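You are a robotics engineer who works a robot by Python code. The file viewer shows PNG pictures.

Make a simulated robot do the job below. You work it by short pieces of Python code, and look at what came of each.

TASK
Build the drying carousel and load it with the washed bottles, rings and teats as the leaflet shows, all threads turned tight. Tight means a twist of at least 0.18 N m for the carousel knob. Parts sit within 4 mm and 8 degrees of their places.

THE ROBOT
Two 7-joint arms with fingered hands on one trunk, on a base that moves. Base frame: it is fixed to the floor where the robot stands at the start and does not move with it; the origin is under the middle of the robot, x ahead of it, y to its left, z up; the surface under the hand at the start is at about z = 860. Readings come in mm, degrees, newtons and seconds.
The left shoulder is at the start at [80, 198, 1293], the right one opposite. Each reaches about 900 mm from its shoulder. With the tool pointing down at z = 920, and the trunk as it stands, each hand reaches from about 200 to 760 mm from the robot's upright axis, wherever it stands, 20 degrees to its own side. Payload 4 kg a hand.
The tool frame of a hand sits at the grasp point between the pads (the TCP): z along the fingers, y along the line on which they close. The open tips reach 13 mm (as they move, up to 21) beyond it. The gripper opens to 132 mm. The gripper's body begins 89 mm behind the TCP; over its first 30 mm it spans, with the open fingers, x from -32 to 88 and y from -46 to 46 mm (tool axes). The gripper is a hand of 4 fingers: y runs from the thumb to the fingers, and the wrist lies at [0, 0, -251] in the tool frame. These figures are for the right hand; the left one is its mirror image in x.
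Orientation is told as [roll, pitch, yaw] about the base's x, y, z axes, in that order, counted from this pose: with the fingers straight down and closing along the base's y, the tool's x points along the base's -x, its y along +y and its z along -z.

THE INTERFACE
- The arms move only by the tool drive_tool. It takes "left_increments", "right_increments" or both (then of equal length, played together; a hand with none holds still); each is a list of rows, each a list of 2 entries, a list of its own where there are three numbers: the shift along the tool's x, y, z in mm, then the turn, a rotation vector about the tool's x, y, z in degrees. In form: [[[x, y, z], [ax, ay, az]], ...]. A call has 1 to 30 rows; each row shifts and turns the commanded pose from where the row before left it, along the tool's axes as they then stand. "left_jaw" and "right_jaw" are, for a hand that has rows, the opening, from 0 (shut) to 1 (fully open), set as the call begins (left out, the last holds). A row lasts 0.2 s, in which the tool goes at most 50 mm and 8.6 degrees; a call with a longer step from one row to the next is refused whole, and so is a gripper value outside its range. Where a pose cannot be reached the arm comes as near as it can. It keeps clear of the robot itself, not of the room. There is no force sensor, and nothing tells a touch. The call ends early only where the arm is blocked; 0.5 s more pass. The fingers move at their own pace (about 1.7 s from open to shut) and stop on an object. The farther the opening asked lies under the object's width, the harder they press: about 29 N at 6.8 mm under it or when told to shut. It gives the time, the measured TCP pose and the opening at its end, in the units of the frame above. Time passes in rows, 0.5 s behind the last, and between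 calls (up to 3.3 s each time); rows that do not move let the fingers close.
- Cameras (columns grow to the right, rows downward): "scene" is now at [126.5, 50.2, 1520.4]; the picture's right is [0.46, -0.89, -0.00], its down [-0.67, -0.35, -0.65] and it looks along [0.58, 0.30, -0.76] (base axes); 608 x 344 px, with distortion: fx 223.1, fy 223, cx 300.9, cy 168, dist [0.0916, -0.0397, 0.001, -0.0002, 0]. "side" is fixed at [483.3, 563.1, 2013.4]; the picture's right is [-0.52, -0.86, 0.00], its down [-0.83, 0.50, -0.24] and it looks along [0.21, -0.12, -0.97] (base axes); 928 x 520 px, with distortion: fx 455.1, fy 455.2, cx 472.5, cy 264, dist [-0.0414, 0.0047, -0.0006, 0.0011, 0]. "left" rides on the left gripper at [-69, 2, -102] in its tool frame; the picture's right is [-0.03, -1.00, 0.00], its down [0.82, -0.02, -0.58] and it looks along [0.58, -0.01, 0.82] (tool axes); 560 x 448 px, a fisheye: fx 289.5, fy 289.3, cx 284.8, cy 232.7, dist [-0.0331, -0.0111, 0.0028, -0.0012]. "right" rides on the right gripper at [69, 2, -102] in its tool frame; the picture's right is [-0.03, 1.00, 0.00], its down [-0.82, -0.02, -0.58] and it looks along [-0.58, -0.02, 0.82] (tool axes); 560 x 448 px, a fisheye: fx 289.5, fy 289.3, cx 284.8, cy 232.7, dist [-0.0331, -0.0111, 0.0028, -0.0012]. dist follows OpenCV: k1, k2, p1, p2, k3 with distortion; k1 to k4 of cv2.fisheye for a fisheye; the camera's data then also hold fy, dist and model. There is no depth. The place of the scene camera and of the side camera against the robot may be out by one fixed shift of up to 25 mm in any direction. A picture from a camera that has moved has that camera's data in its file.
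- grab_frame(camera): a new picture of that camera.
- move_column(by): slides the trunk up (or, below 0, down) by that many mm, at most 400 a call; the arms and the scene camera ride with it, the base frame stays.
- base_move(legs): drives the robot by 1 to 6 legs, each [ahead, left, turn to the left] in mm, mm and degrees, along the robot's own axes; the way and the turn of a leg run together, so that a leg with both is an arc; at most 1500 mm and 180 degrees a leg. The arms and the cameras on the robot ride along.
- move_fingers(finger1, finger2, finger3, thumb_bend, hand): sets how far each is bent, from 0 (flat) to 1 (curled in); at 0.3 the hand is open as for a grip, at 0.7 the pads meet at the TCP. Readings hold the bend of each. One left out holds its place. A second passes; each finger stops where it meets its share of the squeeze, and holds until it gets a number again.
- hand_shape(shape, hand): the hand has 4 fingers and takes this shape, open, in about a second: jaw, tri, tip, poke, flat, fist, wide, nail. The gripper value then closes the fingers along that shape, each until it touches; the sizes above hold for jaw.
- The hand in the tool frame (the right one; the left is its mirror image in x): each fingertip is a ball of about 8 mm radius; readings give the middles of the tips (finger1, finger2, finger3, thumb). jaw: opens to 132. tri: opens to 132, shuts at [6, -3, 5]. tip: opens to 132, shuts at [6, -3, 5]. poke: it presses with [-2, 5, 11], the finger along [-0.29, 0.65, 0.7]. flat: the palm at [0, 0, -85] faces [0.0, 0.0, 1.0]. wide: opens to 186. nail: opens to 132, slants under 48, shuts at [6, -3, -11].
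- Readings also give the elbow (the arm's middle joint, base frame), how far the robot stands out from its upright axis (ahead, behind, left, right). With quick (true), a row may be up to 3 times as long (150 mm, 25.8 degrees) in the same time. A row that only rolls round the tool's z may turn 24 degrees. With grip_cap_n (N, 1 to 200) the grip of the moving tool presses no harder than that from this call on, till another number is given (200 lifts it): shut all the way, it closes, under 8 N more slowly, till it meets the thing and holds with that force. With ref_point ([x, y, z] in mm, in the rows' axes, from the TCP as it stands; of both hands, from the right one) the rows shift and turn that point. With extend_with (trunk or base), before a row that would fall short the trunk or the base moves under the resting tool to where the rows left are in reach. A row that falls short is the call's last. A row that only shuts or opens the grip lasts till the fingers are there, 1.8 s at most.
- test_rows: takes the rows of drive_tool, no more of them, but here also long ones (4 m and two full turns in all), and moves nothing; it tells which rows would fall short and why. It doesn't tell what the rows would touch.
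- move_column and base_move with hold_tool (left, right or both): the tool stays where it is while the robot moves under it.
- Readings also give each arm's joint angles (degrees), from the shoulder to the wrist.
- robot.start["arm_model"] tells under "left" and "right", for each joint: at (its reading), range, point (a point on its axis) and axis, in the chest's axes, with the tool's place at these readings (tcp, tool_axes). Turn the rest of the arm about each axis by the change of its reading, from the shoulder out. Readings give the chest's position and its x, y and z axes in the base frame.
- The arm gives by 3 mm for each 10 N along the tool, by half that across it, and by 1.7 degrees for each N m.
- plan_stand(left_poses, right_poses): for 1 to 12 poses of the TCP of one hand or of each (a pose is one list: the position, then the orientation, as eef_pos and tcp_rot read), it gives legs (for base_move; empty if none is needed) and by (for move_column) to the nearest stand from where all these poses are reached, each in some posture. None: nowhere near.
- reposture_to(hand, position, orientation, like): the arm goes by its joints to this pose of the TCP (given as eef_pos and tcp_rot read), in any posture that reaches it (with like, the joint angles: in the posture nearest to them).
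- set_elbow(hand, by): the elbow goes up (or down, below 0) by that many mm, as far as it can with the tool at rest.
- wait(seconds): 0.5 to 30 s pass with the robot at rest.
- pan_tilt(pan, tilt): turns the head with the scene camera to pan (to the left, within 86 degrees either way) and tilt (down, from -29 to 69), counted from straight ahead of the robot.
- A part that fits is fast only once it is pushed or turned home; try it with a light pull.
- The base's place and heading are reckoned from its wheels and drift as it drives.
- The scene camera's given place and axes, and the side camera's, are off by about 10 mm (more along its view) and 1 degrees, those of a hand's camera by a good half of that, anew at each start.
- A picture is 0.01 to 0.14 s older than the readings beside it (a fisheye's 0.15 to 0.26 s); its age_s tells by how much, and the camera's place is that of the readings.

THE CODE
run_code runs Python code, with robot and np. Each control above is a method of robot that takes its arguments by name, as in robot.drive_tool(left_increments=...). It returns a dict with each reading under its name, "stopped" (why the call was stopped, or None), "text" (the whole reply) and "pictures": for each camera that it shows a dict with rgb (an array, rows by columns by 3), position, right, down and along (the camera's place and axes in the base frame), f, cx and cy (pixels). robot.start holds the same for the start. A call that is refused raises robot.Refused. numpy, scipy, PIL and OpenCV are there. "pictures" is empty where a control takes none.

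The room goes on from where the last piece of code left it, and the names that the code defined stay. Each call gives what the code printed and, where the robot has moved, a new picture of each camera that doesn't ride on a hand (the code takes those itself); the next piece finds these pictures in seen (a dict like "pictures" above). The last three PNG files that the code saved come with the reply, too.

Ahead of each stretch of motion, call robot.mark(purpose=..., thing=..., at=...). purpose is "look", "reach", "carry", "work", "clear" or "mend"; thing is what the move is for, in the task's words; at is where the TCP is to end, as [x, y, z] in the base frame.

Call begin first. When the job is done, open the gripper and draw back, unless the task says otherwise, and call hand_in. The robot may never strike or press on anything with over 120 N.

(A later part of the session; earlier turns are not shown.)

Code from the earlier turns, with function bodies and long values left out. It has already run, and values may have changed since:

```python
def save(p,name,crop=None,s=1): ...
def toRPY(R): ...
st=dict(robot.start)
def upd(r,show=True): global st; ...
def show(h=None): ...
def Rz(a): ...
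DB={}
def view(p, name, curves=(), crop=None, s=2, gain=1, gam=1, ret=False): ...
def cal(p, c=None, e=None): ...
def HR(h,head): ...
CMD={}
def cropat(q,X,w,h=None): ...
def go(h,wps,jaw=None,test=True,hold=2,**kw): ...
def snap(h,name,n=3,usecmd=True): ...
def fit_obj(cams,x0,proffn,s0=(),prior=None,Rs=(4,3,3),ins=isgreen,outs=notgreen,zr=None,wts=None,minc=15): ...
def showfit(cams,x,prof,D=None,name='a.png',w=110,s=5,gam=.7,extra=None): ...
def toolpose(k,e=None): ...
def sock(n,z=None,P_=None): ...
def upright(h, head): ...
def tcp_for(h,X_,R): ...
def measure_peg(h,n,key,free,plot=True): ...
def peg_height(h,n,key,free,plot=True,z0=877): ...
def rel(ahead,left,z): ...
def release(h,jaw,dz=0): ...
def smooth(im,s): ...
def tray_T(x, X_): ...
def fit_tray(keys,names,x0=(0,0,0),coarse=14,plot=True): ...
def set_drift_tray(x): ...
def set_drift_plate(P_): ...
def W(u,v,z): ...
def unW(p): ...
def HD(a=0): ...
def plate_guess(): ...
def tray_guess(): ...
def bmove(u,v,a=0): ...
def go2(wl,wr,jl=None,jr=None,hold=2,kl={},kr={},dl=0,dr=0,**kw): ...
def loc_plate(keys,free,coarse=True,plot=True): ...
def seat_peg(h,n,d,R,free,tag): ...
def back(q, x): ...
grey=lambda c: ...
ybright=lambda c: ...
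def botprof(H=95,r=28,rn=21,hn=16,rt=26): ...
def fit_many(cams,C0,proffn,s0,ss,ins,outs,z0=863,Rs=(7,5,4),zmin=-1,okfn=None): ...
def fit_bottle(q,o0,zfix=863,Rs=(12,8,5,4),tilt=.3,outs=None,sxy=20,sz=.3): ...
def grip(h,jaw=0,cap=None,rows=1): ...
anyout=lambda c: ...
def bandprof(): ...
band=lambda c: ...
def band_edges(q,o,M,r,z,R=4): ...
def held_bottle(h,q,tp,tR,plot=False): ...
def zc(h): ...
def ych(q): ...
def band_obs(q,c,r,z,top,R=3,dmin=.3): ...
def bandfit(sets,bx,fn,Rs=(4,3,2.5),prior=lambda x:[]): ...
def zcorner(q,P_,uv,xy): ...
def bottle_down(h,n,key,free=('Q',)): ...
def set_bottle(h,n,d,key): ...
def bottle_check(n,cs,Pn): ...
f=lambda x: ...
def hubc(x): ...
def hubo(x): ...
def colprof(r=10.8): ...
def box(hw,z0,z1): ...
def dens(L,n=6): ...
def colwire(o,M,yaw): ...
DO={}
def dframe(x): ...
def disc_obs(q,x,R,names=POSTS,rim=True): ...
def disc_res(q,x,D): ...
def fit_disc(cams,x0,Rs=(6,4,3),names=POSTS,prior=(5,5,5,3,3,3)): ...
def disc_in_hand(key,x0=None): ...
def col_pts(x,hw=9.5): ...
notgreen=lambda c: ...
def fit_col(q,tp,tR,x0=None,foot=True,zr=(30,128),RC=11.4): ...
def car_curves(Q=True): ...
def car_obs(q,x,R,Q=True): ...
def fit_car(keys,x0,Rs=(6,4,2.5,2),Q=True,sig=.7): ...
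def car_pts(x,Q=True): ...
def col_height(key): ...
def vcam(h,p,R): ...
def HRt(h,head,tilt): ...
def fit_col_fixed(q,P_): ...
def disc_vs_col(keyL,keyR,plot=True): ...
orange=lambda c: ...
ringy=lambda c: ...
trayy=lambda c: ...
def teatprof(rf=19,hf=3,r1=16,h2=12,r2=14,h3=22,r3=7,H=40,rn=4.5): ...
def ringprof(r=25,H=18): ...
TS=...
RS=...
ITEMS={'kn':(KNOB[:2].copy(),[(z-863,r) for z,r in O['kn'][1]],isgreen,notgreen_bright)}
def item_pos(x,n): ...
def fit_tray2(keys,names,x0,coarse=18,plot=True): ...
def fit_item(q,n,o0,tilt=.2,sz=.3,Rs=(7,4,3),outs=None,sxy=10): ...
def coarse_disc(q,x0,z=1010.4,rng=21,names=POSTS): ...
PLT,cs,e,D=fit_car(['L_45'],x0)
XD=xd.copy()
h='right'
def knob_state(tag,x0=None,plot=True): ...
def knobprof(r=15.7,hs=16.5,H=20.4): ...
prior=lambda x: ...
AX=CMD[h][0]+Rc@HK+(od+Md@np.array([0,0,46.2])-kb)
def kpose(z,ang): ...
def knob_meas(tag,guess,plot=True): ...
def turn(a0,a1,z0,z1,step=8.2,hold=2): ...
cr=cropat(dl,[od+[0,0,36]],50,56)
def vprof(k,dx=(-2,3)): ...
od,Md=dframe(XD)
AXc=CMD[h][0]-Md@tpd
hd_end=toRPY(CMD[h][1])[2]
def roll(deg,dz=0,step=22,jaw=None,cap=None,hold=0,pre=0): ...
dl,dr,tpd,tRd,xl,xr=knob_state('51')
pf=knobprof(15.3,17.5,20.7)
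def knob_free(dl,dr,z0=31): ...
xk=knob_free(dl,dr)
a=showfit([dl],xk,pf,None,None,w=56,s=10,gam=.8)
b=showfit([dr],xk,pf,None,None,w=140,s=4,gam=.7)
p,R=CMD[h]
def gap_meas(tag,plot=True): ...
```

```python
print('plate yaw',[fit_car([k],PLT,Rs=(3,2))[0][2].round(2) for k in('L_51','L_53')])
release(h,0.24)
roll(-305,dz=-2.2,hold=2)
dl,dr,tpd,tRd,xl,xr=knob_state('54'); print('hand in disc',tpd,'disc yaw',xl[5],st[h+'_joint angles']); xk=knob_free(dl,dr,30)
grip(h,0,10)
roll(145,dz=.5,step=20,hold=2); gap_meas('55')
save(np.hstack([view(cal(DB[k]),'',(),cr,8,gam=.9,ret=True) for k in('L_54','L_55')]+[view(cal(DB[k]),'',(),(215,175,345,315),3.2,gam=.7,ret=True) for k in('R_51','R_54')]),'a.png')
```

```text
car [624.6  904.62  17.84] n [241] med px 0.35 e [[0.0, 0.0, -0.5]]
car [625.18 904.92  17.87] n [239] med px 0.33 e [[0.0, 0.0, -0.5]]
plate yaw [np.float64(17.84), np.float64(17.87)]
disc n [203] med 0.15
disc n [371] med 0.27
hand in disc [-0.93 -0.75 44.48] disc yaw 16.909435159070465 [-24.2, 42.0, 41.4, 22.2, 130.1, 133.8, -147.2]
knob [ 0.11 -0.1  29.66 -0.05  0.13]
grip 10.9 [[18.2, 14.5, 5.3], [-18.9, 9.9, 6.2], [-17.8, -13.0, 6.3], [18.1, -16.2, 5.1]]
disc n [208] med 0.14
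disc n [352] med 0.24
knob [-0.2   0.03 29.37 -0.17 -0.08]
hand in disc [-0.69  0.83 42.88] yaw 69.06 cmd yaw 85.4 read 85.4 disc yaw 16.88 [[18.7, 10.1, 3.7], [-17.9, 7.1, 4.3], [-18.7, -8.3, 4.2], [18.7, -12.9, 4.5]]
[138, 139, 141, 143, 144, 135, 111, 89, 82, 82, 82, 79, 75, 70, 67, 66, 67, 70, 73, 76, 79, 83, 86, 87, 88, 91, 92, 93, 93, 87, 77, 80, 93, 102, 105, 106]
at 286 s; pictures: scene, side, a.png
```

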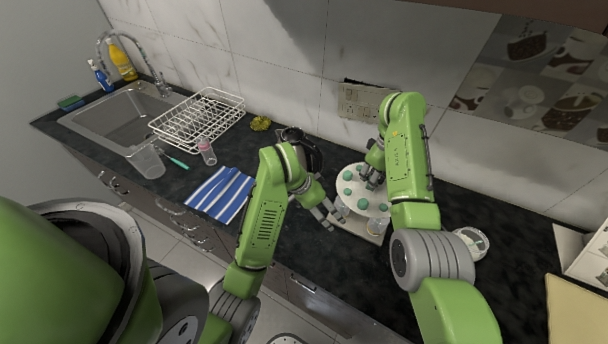

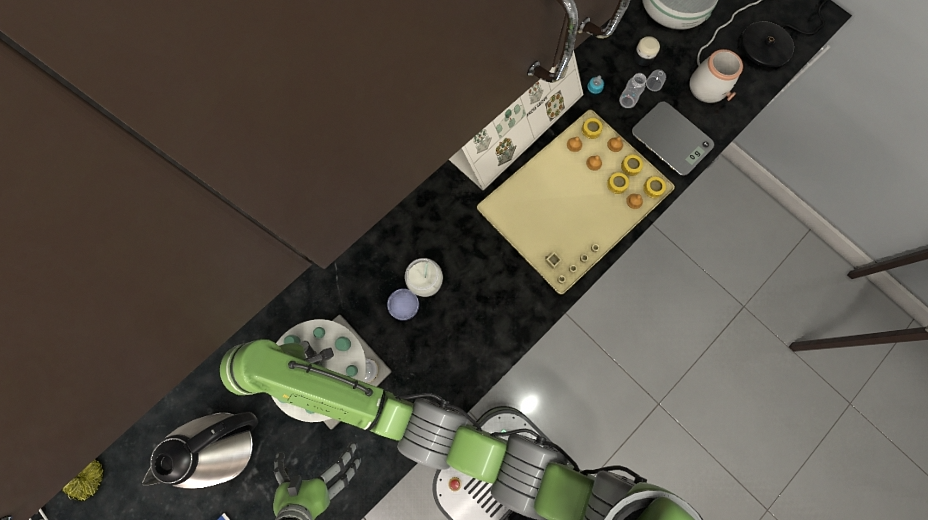

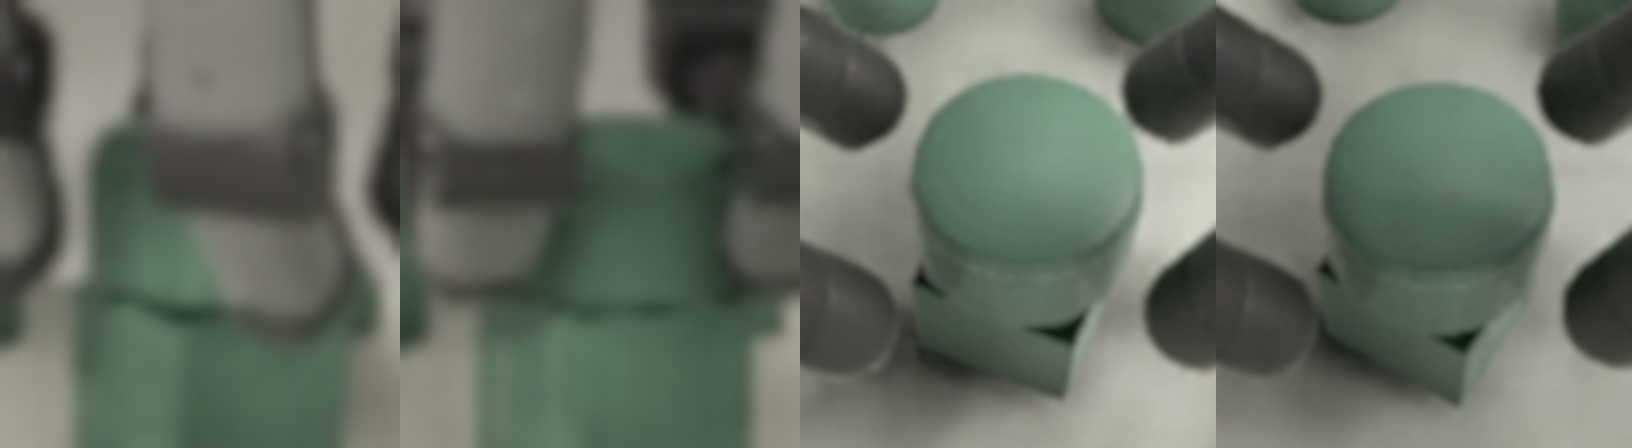

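```python
def tight_meas(tag):
    dl,dr,tpd,tRd,xl,xr=knob_state(tag); xk=knob_free(dl,dr,29)
    P_=fit_car(['L_'+tag],PLT,Rs=(3,2))[0]
    cy=toRPY(CMD[h][1])[2]; raw=DB['R_'+tag]['raw']; wr=lambda a:(a+180)%360-180
    print('>>',tag,'knob z',xk[2].round(2),'lag read/cam/disc',wr(toRPY(raw[1])[2]-cy).round(2),wr(toRPY(raw[3])[2]-cy).round(2),wr(toRPY(tRd)[2]+xl[5]-cy).round(2),'disc yaw',xl[5].round(2),'plate',P_,'J7',st[h+'_joint angles'][6],st[h+'_fingertips'])
    return P_
roll(80,dz=.2,step=20,hold=2); P_=tight_meas('56')
if abs(P_[2]-17.86)<.5:
    roll(80,dz=.2,step=20,hold=2); P_=tight_meas('57')
save(np.hstack([view(cal(DB[k]),'',(),cr,8,gam=.9,ret=True) for k in('L_56','L_57')]+[view(cal(DB[k]),'',(),(215,175,345,315),3.2,gam=.7,ret=True) for k in('R_56','R_57')]),'a.png')
```

```text
disc n [209] med 0.17
disc n [372] med 0.22
knob [-0.66  0.15 29.68 -0.55 -0.4 ]
car [624.65 903.43  17.79] n [233] med px 0.32 e [[0.0, 0.0, -0.5]]
>> 56 knob z 29.68 lag read/cam/disc -0.2 -0.11 1.57 disc yaw 16.9 plate [624.65 903.43  17.79] J7 62.2 [[17.7, 10.1, 4.7], [-17.9, 7.1, 4.3], [-18.7, -8.3, 4.2], [19.1, -11.7, 3.4]]
disc n [205] med 0.16
disc n [380] med 0.23
knob [-0.24 -0.16 28.84 -0.48  0.32]
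car [624.9  904.66  17.87] n [238] med px 0.34 e [[0.0, 0.0, -0.5]]
>> 57 knob z 28.84 lag read/cam/disc 0.2 0.21 1.5 disc yaw 16.95 plate [624.9  904.66  17.87] J7 140.0 [[17.7, 10.5, 4.6], [-17.9, 7.1, 4.3], [-18.7, -8.3, 4.2], [19.1, -11.7, 3.4]]
at 289 s; pictures: scene, side, a.png
```

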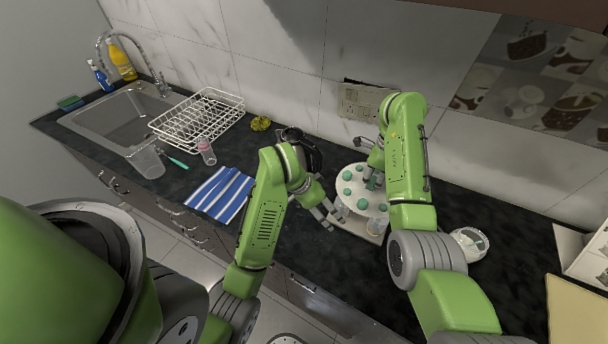

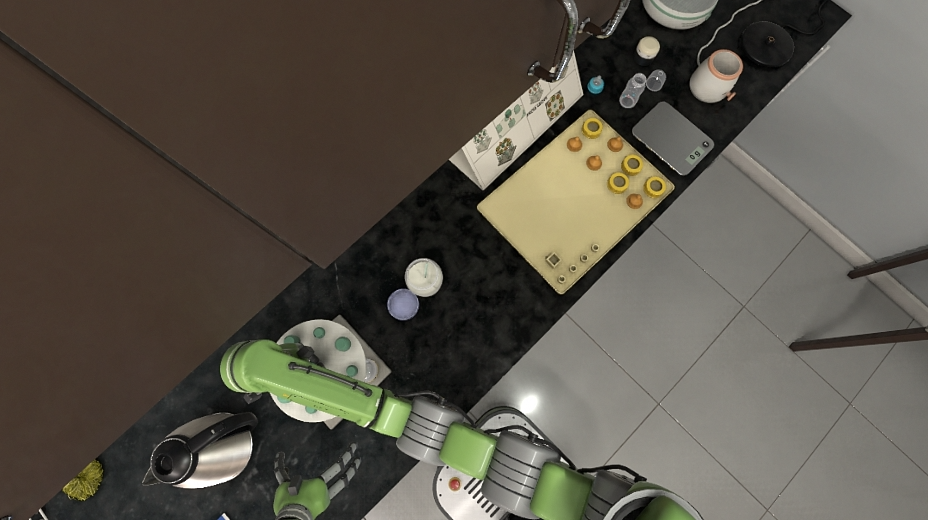

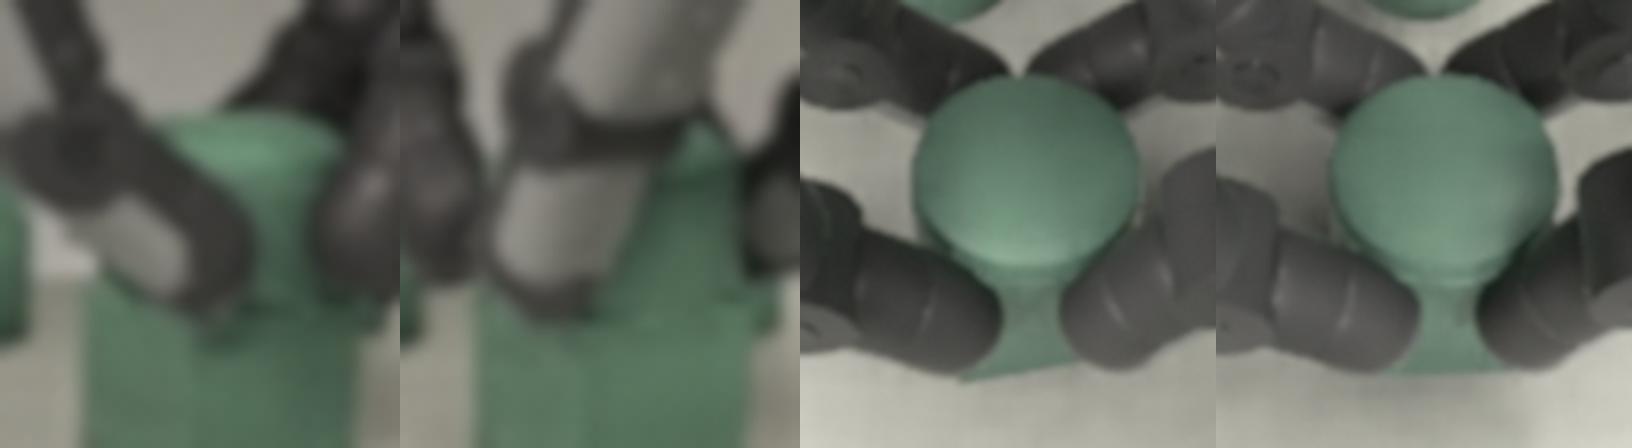

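```python
import inspect
from PIL import Image
a=robot.grab_frame(camera='left')['pictures']['left']['rgb']; b=robot.grab_frame(camera='right')['pictures']['right']['rgb']
Image.fromarray(np.hstack([a,b])).resize((1680,672)).save('now.png')
Image.fromarray(robot.grab_frame(camera='side')['pictures']['side']['rgb']).save('side.png')
print(ITEMS,DO,TS,RS)
```

```text
{'kn': (array([622.44,  80.37]), [(np.float64(-0.365041831751455), np.float64(15.241103254882718)), (np.float64(17.52310750811057), np.float64(15.241103254882718)), (np.float64(19.772880654981577), np.float64(13.071873432677704))], <function isgreen at 0x7fd1031ee3e0>, <function <lambda> at 0x7fd1031edee0>), 't1': (array([642.99, -58.2 ]), [(0, np.float64(21.980819823207213)), (np.float64(2.387486872841357), np.float64(21.980819823207213)), (np.float64(2.3974868728413568), np.float64(16.067486840019335)), (np.float64(12.727909979998794), np.float64(16.152608386527866)), (np.float64(23.52466370791988), np.float64(7.65715856600055)), (np.float64(29.52466370791988), np.float64(4.815683857388283)), (np.float64(34.18289230049156), np.float64(5.515683857388283)), (np.float64(37.68289230049156), np.float64(4.715683857388283)), (np.float64(39.18289230049156), np.float64(3.015683857388283))], <function <lambda> at 0x7fd102ec8fe0>, <function <lambda> at 0x7fd1031d98a0>), 'r1': (array([707.72, -46.81]), [(0, np.float64(26.714133212315193)), (np.float64(20.357906041368402), np.float64(26.714133212315193)), (np.float64(21.857906041368402), np.float64(25.214133212315193))], <function <lambda> at 0x7fd1031d8c20>, <function <lambda> at 0x7fd1031d98a0>), 't2': (array([794.53, -29.99]), [(0, np.float64(21.980819823207213)), (np.float64(2.387486872841357), np.float64(21.980819823207213)), (np.float64(2.3974868728413568), np.float64(16.067486840019335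)), (np.float64(12.727909979998794), np.float64(16.152608386527866)), (np.float64(23.52466370791988), np.float64(7.65715856600055)), (np.float64(29.52466370791988), np.float64(4.815683857388283)), (np.float64(34.18289230049156), np.float64(5.515683857388283)), (np.float64(37.68289230049156), np.float64(4.715683857388283)), (np.float64(39.18289230049156), np.float64(3.015683857388283))], <function <lambda> at 0x7fd102ec8fe0>, <function <lambda> at 0x7fd1031d98a0>), 'r2': (array([ 645.62, -124.91]), [(0, np.float64(26.714133212315193)), (np.float64(20.357906041368402), np.float64(26.714133212315193)), (np.float64(21.857906041368402), np.float64(25.214133212315193))], <function <lambda> at 0x7fd1031d8c20>, <function <lambda> at 0x7fd1031d98a0>), 't3': (array([870.27, -15.8 ]), [(0, np.float64(21.980819823207213)), (np.float64(2.387486872841357), np.float64(21.980819823207213)), (np.float64(2.3974868728413568), np.float64(16.067486840019335)), (np.float64(12.727909979998794), np.float64(16.152608386527866)), (np.float64(23.52466370791988), np.float64(7.65715856600055)), (np.float64(29.52466370791988), np.float64(4.815683857388283)), (np.float64(34.18289230049156), np.float64(5.515683857388283)), (np.float64(37.68289230049156), np.float64(4.715683857388283)), (np.float64(39.18289230049156), np.float64(3.015683857388283))], <function <lambda> at 0x7fd102ec8fe0>, <function <lambda> at 0x7fd1031d98a0>), 'r3': (array([ 730.73, -111.84]), [(0, np.float64(26.714133212315193)), (np.float64(20.357906041368402), np.float64(26.714133212315193)), (np.float64(21.857906041368402), np.float64(25.214133212315193))], <function <lambda> at 0x7fd1031d8c20>, <function <lambda> at 0x7fd1031d98a0>), 't4': (array([ 809.64, -114.48]), [(0, np.float64(21.980819823207213)), (np.float64(2.387486872841357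), np.float64(21.980819823207213)), (np.float64(2.3974868728413568), np.float64(16.067486840019335)), (np.float64(12.727909979998794), np.float64(16.152608386527866)), (np.float64(23.52466370791988), np.float64(7.65715856600055)), (np.float64(29.52466370791988), np.float64(4.815683857388283)), (np.float64(34.18289230049156), np.float64(5.515683857388283)), (np.float64(37.68289230049156), np.float64(4.715683857388283)), (np.float64(39.18289230049156), np.float64(3.015683857388283))], <function <lambda> at 0x7fd102ec8fe0>, <function <lambda> at 0x7fd1031d98a0>), 'r4': (array([881.64, -83.81]), [(0, np.float64(26.714133212315193)), (np.float64(20.357906041368402), np.float64(26.714133212315193)), (np.float64(21.857906041368402), np.float64(25.214133212315193))], <function <lambda> at 0x7fd1031d8c20>, <function <lambda> at 0x7fd1031d98a0>)} {'Lf': (array([80.08,  0.  ]), [(np.float64(4.019565791658238), np.float64(15.435213848566347)), (np.float64(21.109735596247333), np.float64(15.435213848566347)), (np.float64(29.317189290632086), np.float64(11.351427899822452))]), 'Ll': (array([-0.  , 80.08]), [(np.float64(4.019565791658238), np.float64(15.435213848566347)), (np.float64(21.109735596247333), np.float64(15.435213848566347)), (np.float64(29.317189290632086), np.float64(11.351427899822452))]), 'Ln': (array([-80.08,  -0.  ]), [(np.float64(4.019565791658238), np.float64(15.435213848566347)), (np.float64(21.109735596247333), np.float64(15.435213848566347)), (np.float64(29.317189290632086), np.float64(11.351427899822452))]), 'Lr': (array([  0.  , -80.08]), [(np.float64(4.019565791658238), np.float64(15.435213848566347)), (np.float64(21.109735596247333), np.float64(15.435213848566347)), (np.float64(29.317189290632086), np.float64(11.351427899822452))]), 'Sfl': (array([56.61, 56.61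]), [(np.float64(4.019565791658238), np.float64(12.33346807645027)), (np.float64(10.383449905665316), np.float64(12.33346807645027)), (np.float64(14.969953137744142), np.float64(9.641001710353203))]), 'Snl': (array([-56.61,  56.61]), [(np.float64(4.019565791658238), np.float64(12.33346807645027)), (np.float64(10.383449905665316), np.float64(12.33346807645027)), (np.float64(14.969953137744142), np.float64(9.641001710353203))]), 'Snr': (array([-56.61, -56.61]), [(np.float64(4.019565791658238), np.float64(12.33346807645027)), (np.float64(10.383449905665316), np.float64(12.33346807645027)), (np.float64(14.969953137744142), np.float64(9.641001710353203))]), 'Sfr': (array([ 56.61, -56.61]), [(np.float64(4.019565791658238), np.float64(12.33346807645027)), (np.float64(10.383449905665316), np.float64(12.33346807645027)), (np.float64(14.969953137744142), np.float64(9.641001710353203))])} [21.98  2.39 16.07 12.73 16.15 23.52  7.66 39.18  5.52] [26.71 21.86]
at 289 s; pictures: now.png, side.png
```

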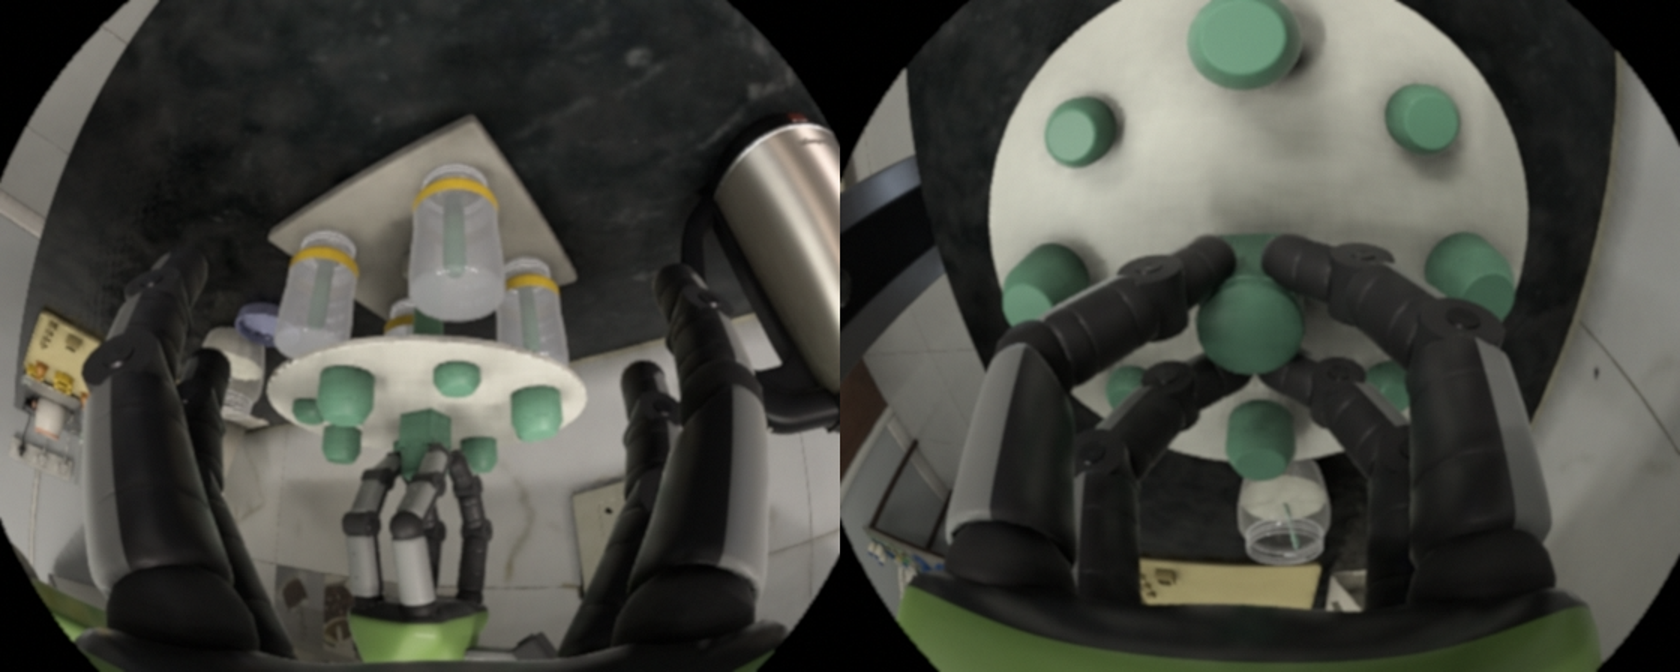

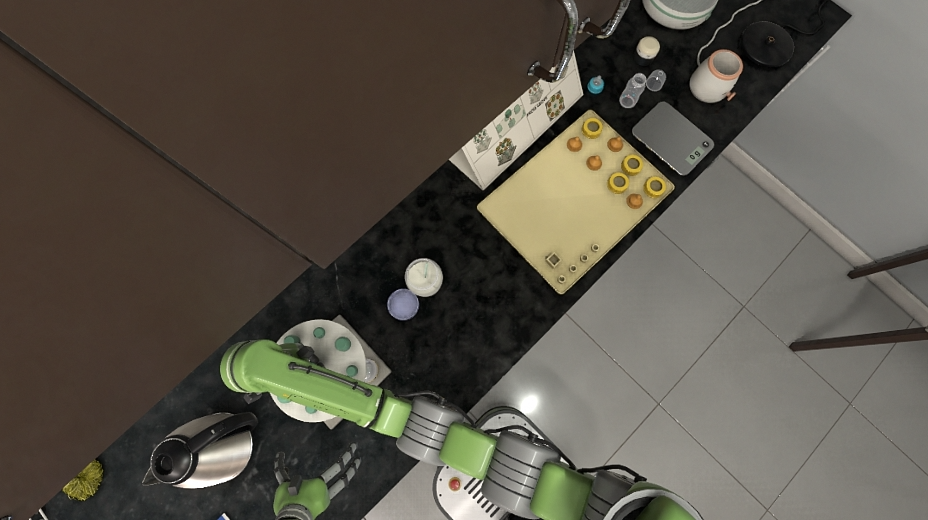

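```python
h='right'
robot.mark(purpose='work',thing='carousel knob',at=[624.8,905.4,1054.5])
release(h,0.24); roll(-305,dz=-1.5,hold=2); grip(h,0,12)
P0=tight_meas('58')
roll(100,dz=.3,step=20,hold=2); P1=tight_meas('59')
```

```text
grip 1.6 [[18.0, 11.1, 5.8], [-18.0, 9.6, 6.0], [-18.3, -11.2, 4.6], [19.2, -10.5, 5.6]]
disc n [212] med 0.16
disc n [418] med 0.27
knob [-0.13 -0.34 28.69  0.75 -0.89]
car [625.2  904.35  17.79] n [235] med px 0.32 e [[0.0, 0.0, -0.5]]
>> 58 knob z 28.69 lag read/cam/disc 0.2 0.22 -0.02 disc yaw 16.87 plate [625.2  904.35  17.79] J7 -148.1 [[18.0, 11.1, 5.8], [-18.0, 9.6, 6.0], [-18.3, -11.2, 4.6], [19.2, -10.5, 5.6]]
disc n [207] med 0.15
disc n [361] med 0.22
knob [-0.   -0.45 28.85  0.16  0.13]
car [625.41 903.79  17.76] n [226] med px 0.28 e [[0.0, 0.0, -0.5]]
>> 59 knob z 28.85 lag read/cam/disc -0.0 0.02 0.25 disc yaw 16.88 plate [625.41 903.79  17.76] J7 -55.5 [[18.0, 9.0, 5.3], [-17.9, 6.5, 4.9], [-18.0, -10.3, 4.8], [19.2, -8.3, 4.7]]
at 297 s; pictures: scene, side
```

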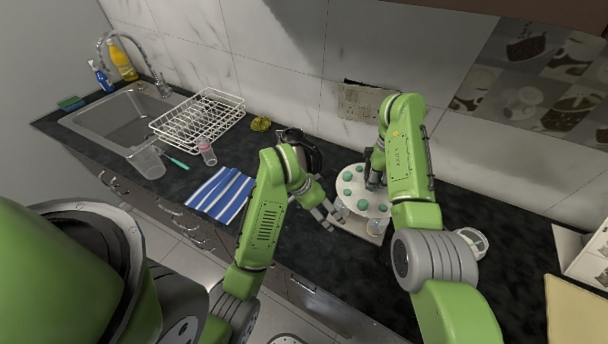

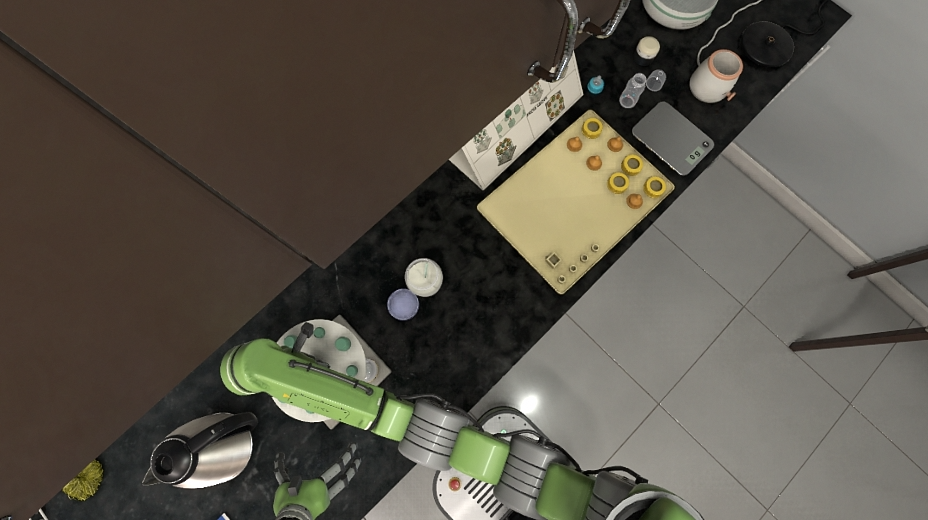

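```python
import cv2
def crop(k,c,r,s):
    im=np.clip(DB[k]['rgb'],0,255).astype(np.uint8)
    x,y=c; return cv2.resize(im[y-r:y+r,x-r:x+r],None,fx=s,fy=s,interpolation=cv2.INTER_CUBIC)
ks=[k for k in DB if k.startswith('R_5')]; print(ks)
ims=[np.hstack([crop('R_'+t,(275,200),60,4) for t in ('56','57','58','59') if 'R_'+t in DB]),np.hstack([crop('L_'+t,(282,295),40,6) for t in ('56','57','58','59') if 'L_'+t in DB])]
im=np.vstack(ims).astype(float); im=255*(im/255)**0.6
Image.fromarray(im.astype(np.uint8)).save('k.png')
```

```text
['R_50', 'R_51', 'R_52', 'R_53', 'R_54', 'R_55', 'R_56', 'R_57', 'R_58', 'R_59']
at 297 s; pictures: k.png
```

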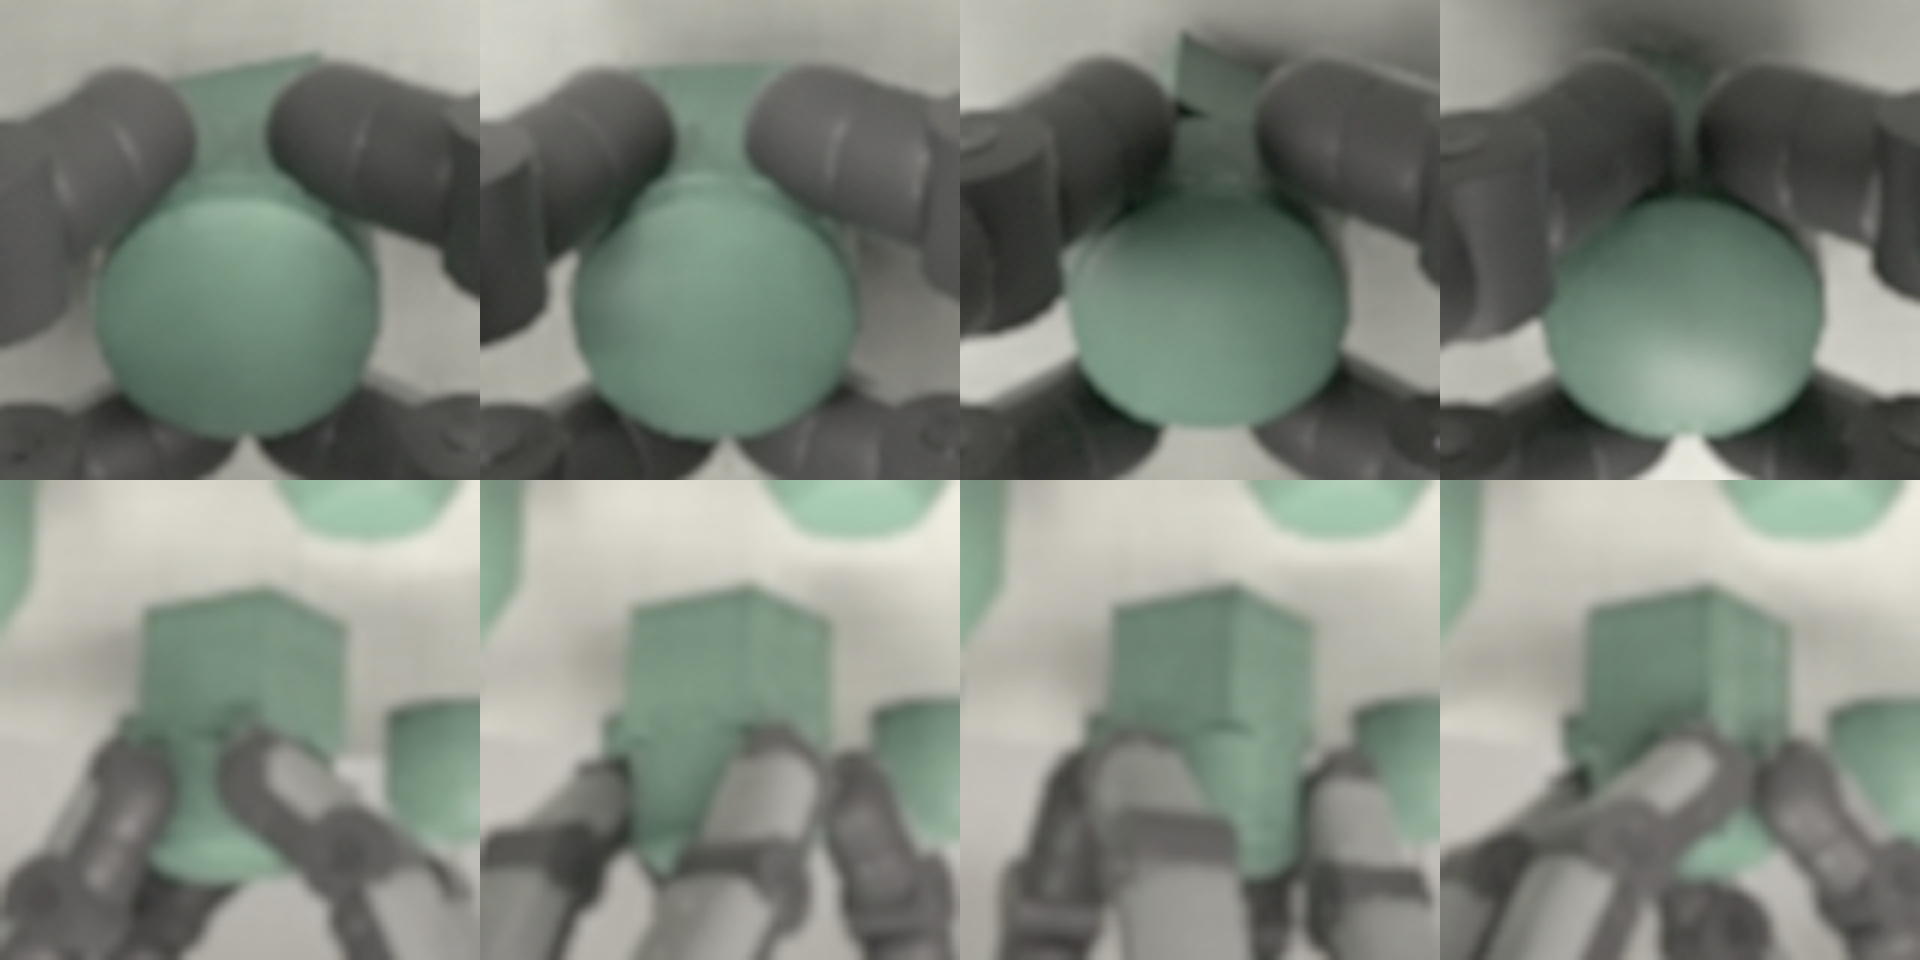

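```python
roll(100,dz=.3,step=20,hold=2); P1=tight_meas('60')
```

```text
disc n [209] med 0.15
disc n [376] med 0.21
knob [-0.02  0.11 27.95  0.64 -0.08]
car [625.43 903.89  17.76] n [231] med px 0.3 e [[0.0, 0.0, -0.5]]
>> 60 knob z 27.95 lag read/cam/disc 0.1 0.1 1.3 disc yaw 16.87 plate [625.43 903.89  17.76] J7 39.0 [[18.0, 9.0, 5.3], [-17.9, 6.5, 4.9], [-17.6, -9.1, 4.8], [19.2, -8.3, 4.7]]
at 298 s; pictures: scene, side
```

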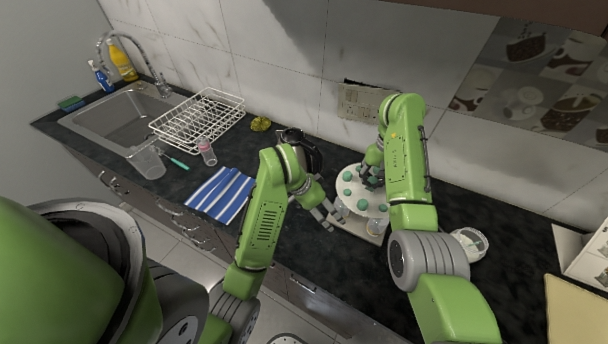

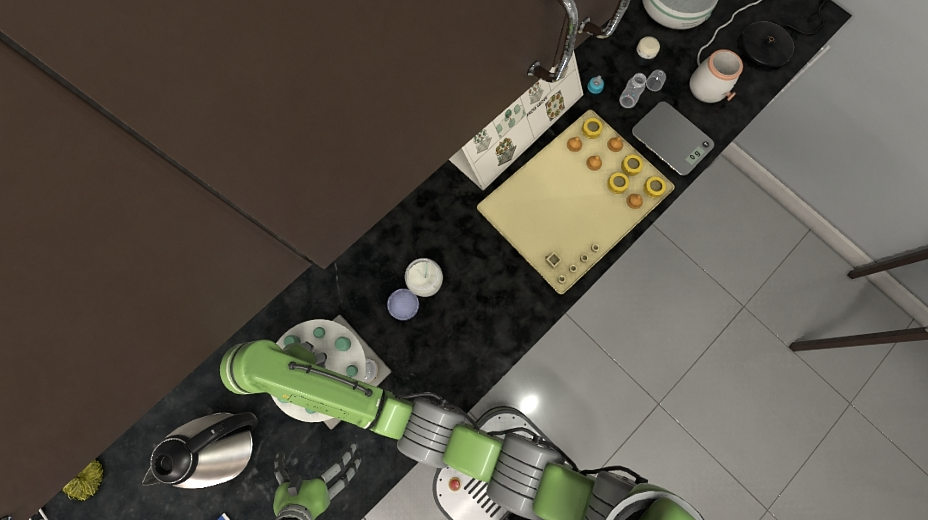

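```python
roll(50,dz=.1,step=17,hold=2); P1=tight_meas('61')
print(st['right_tcp_rot'],toRPY(CMD['right'][1]),st['right_bend'],st['right_grip_width'])
```

```text
disc n [213] med 0.14
disc n [414] med 0.22
knob [-0.36  0.43 28.4   0.11 -0.82]
car [625.48 903.96  17.77] n [231] med px 0.29 e [[0.0, 0.0, -0.5]]
>> 61 knob z 28.4 lag read/cam/disc 0.1 0.08 0.97 disc yaw 16.75 plate [625.48 903.96  17.77] J7 87.6 [[18.0, 9.0, 5.3], [-17.9, 6.5, 4.9], [-17.6, -9.1, 4.8], [20.3, -7.9, 5.1]]
[-0.1, -0.3, -19.5] [  0.    0.  -19.6] [0.69, 0.7, 0.69, 0.69] 2.7
at 299 s; pictures: scene, side
```

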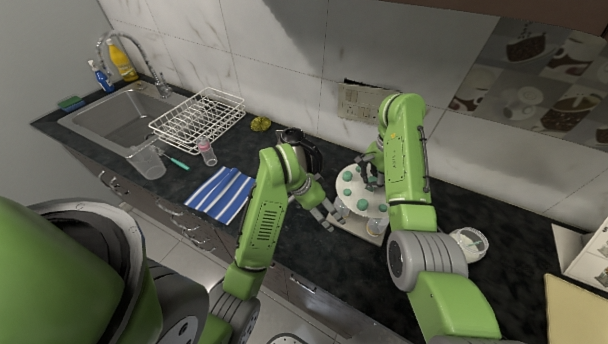

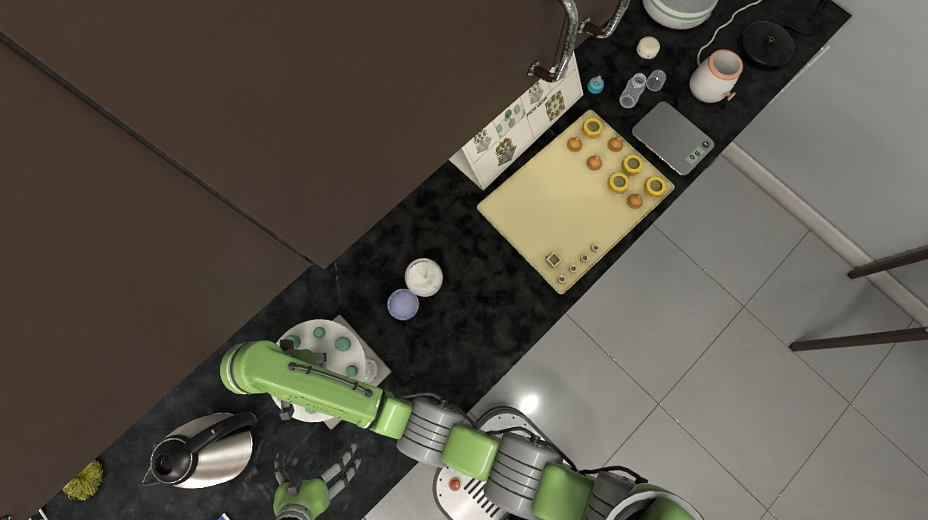

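```python
roll(60,dz=.1,step=15,hold=2,jaw=0,cap=20,pre=1); P1=tight_meas('62')
print(st['right_tcp_rot'],toRPY(CMD['right'][1]),st['right_bend'],st['right_grip_width'])
ts=('59','60','61','62')
ims=[np.hstack([crop('R_'+t,(275,200),60,4) for t in ts]),np.hstack([crop('L_'+t,(282,295),40,6) for t in ts])]
im=np.vstack(ims).astype(float); im=255*(im/255)**0.6
Image.fromarray(im.astype(np.uint8)).save('k.png')
```

```text
disc n [203] med 0.15
disc n [367] med 0.25
knob [-0.12  0.23 28.56 -0.45 -0.13]
car [625.04 904.46  17.84] n [239] med px 0.35 e [[0.0, 0.0, -0.4]]
>> 62 knob z 28.56 lag read/cam/disc 0.3 0.4 1.11 disc yaw 15.82 plate [625.04 904.46  17.84] J7 146.2 [[17.7, 7.9, 4.6], [-18.0, 5.4, 4.6], [-17.6, -9.1, 4.8], [20.4, 1.3, 0.3]]
[0.3, -0.3, -79.3] [  0.    0.  -79.6] [0.7, 0.71, 0.69, 0.77] 1.0
at 301 s; pictures: scene, side, k.png
```

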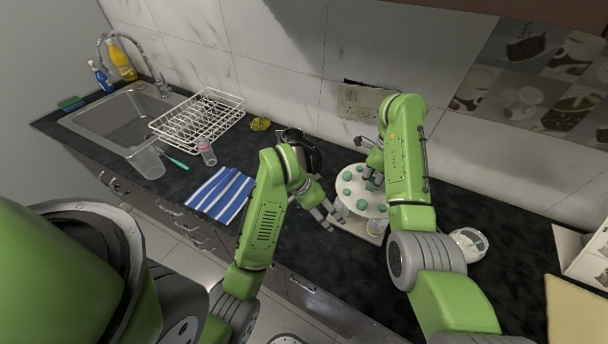

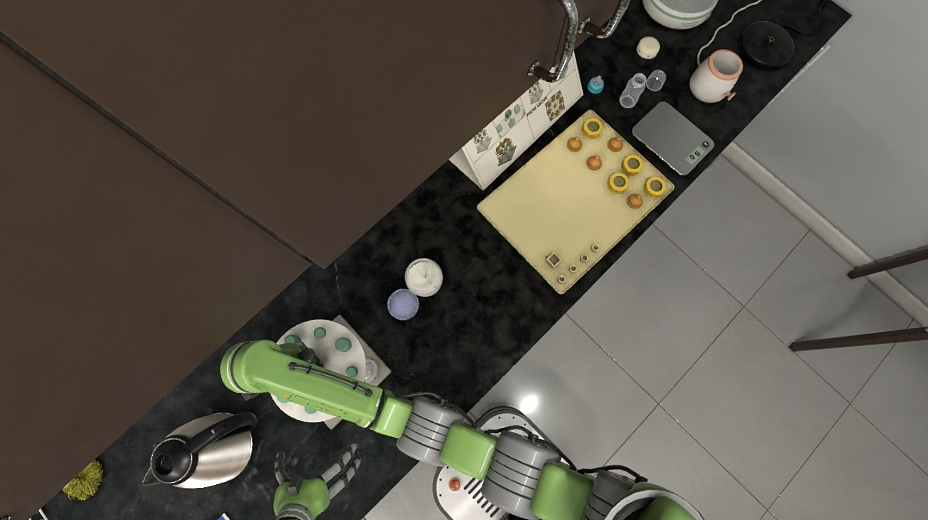

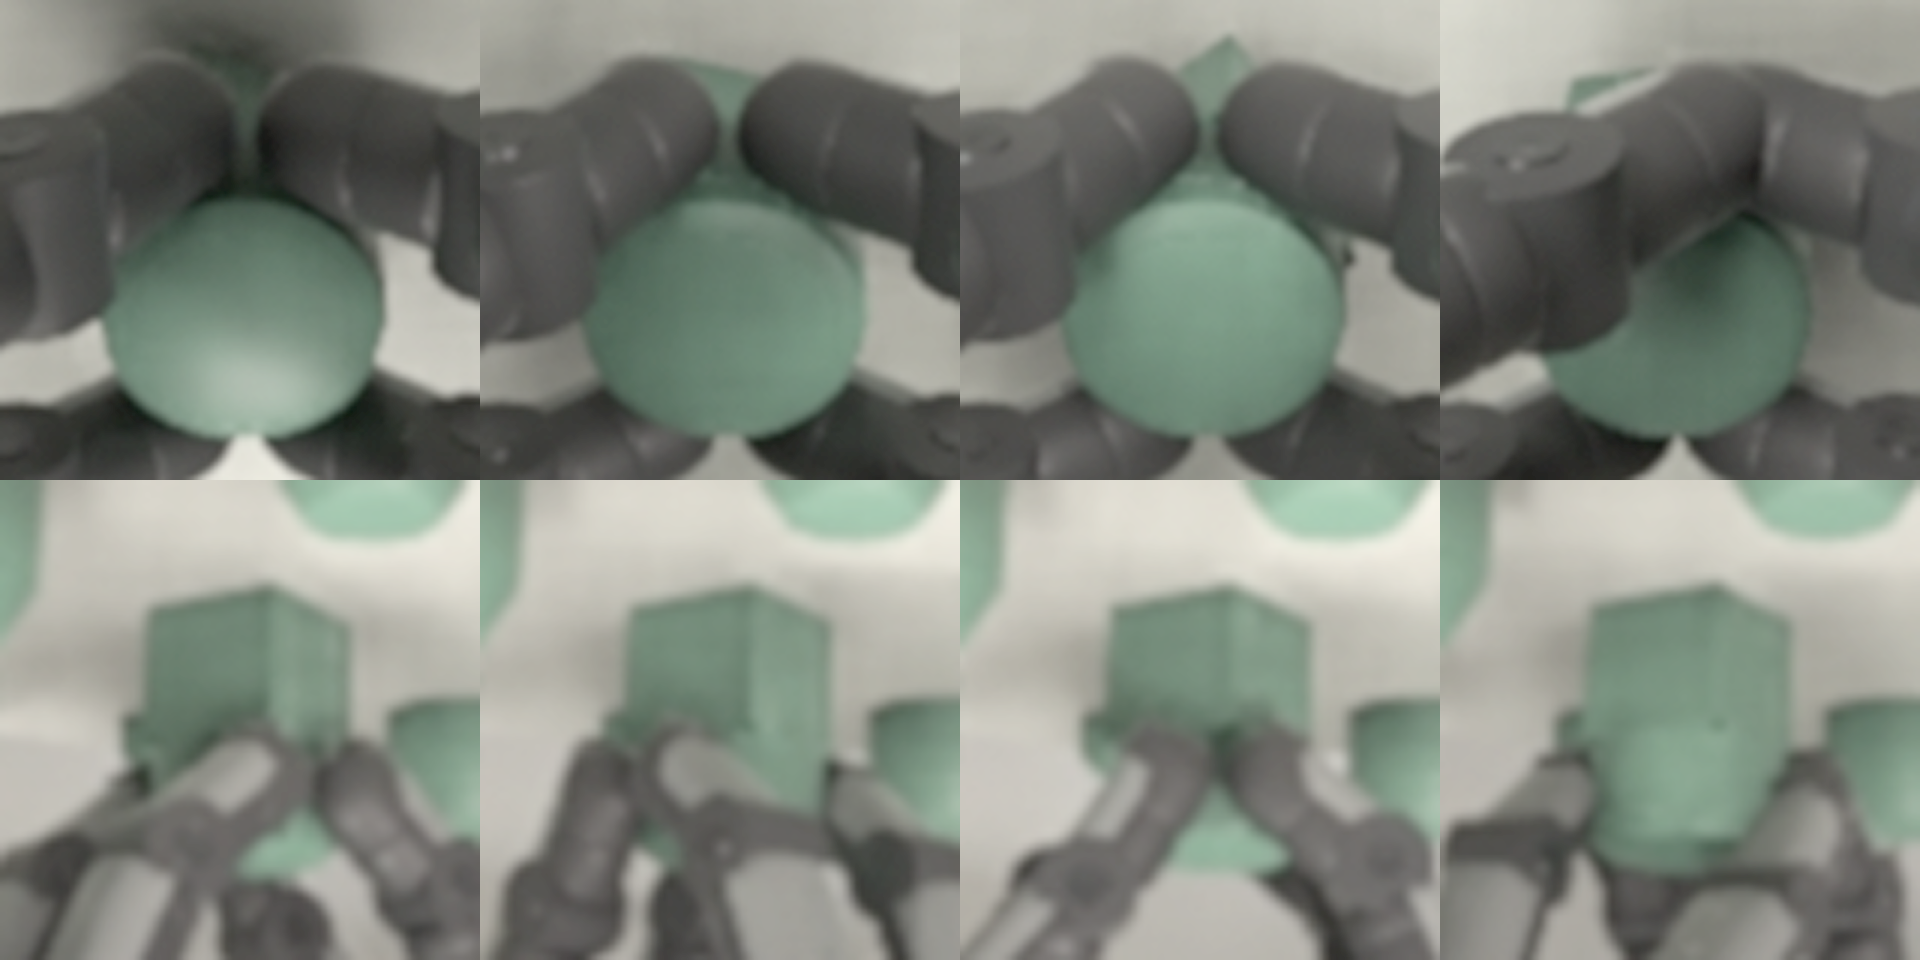

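```python
snap('right','R_62b',n=6,usecmd=False); snap('left','L_62b',n=6)
release(h,0.26); robot.wait(seconds=0.5) if False else None
P1=tight_meas('63')
snap('right','R_63b',n=6,usecmd=False); snap('left','L_63b',n=6)
print(st['right_tcp_rot'],st['right_eef_pos'],toRPY(CMD['right'][1]),CMD['right'][0])
a=np.hstack([DB['R_62b']['rgb'],DB['R_63b']['rgb']]); save(a,'a.png',s=1.5)
ts=('62b','63b')
ims=[np.hstack([crop('L_'+t,(282,295),40,10) for t in ts])]
im=np.vstack(ims).astype(float); im=255*(im/255)**0.6
Image.fromarray(im.astype(np.uint8)).save('k.png')
```

```text
left off command by [2.19 2.39 0.57]
disc n [212] med 0.15
disc n [382] med 0.29
knob [-0.06  0.39 28.37 -0.54 -0.61]
car [624.95 905.32  17.78] n [186] med px 0.56 e [[0.0, 0.0, -0.9]]
>> 63 knob z 28.37 lag read/cam/disc -0.0 0.0 -0.15 disc yaw 16.39 plate [624.95 905.32  17.78] J7 146.5 [[18.8, 8.1, -1.4], [-18.4, 6.9, -1.2], [-18.2, -15.7, 2.3], [18.8, -3.5, -2.3]]
left off command by [2.19 2.39 0.57]
[0.0, -0.1, -79.6] [626.1, 908.1, 1052.4] [  0.    0.  -79.6] [ 624.99  905.44 1055.61]
at 303 s; pictures: scene, side, a.png, k.png
```

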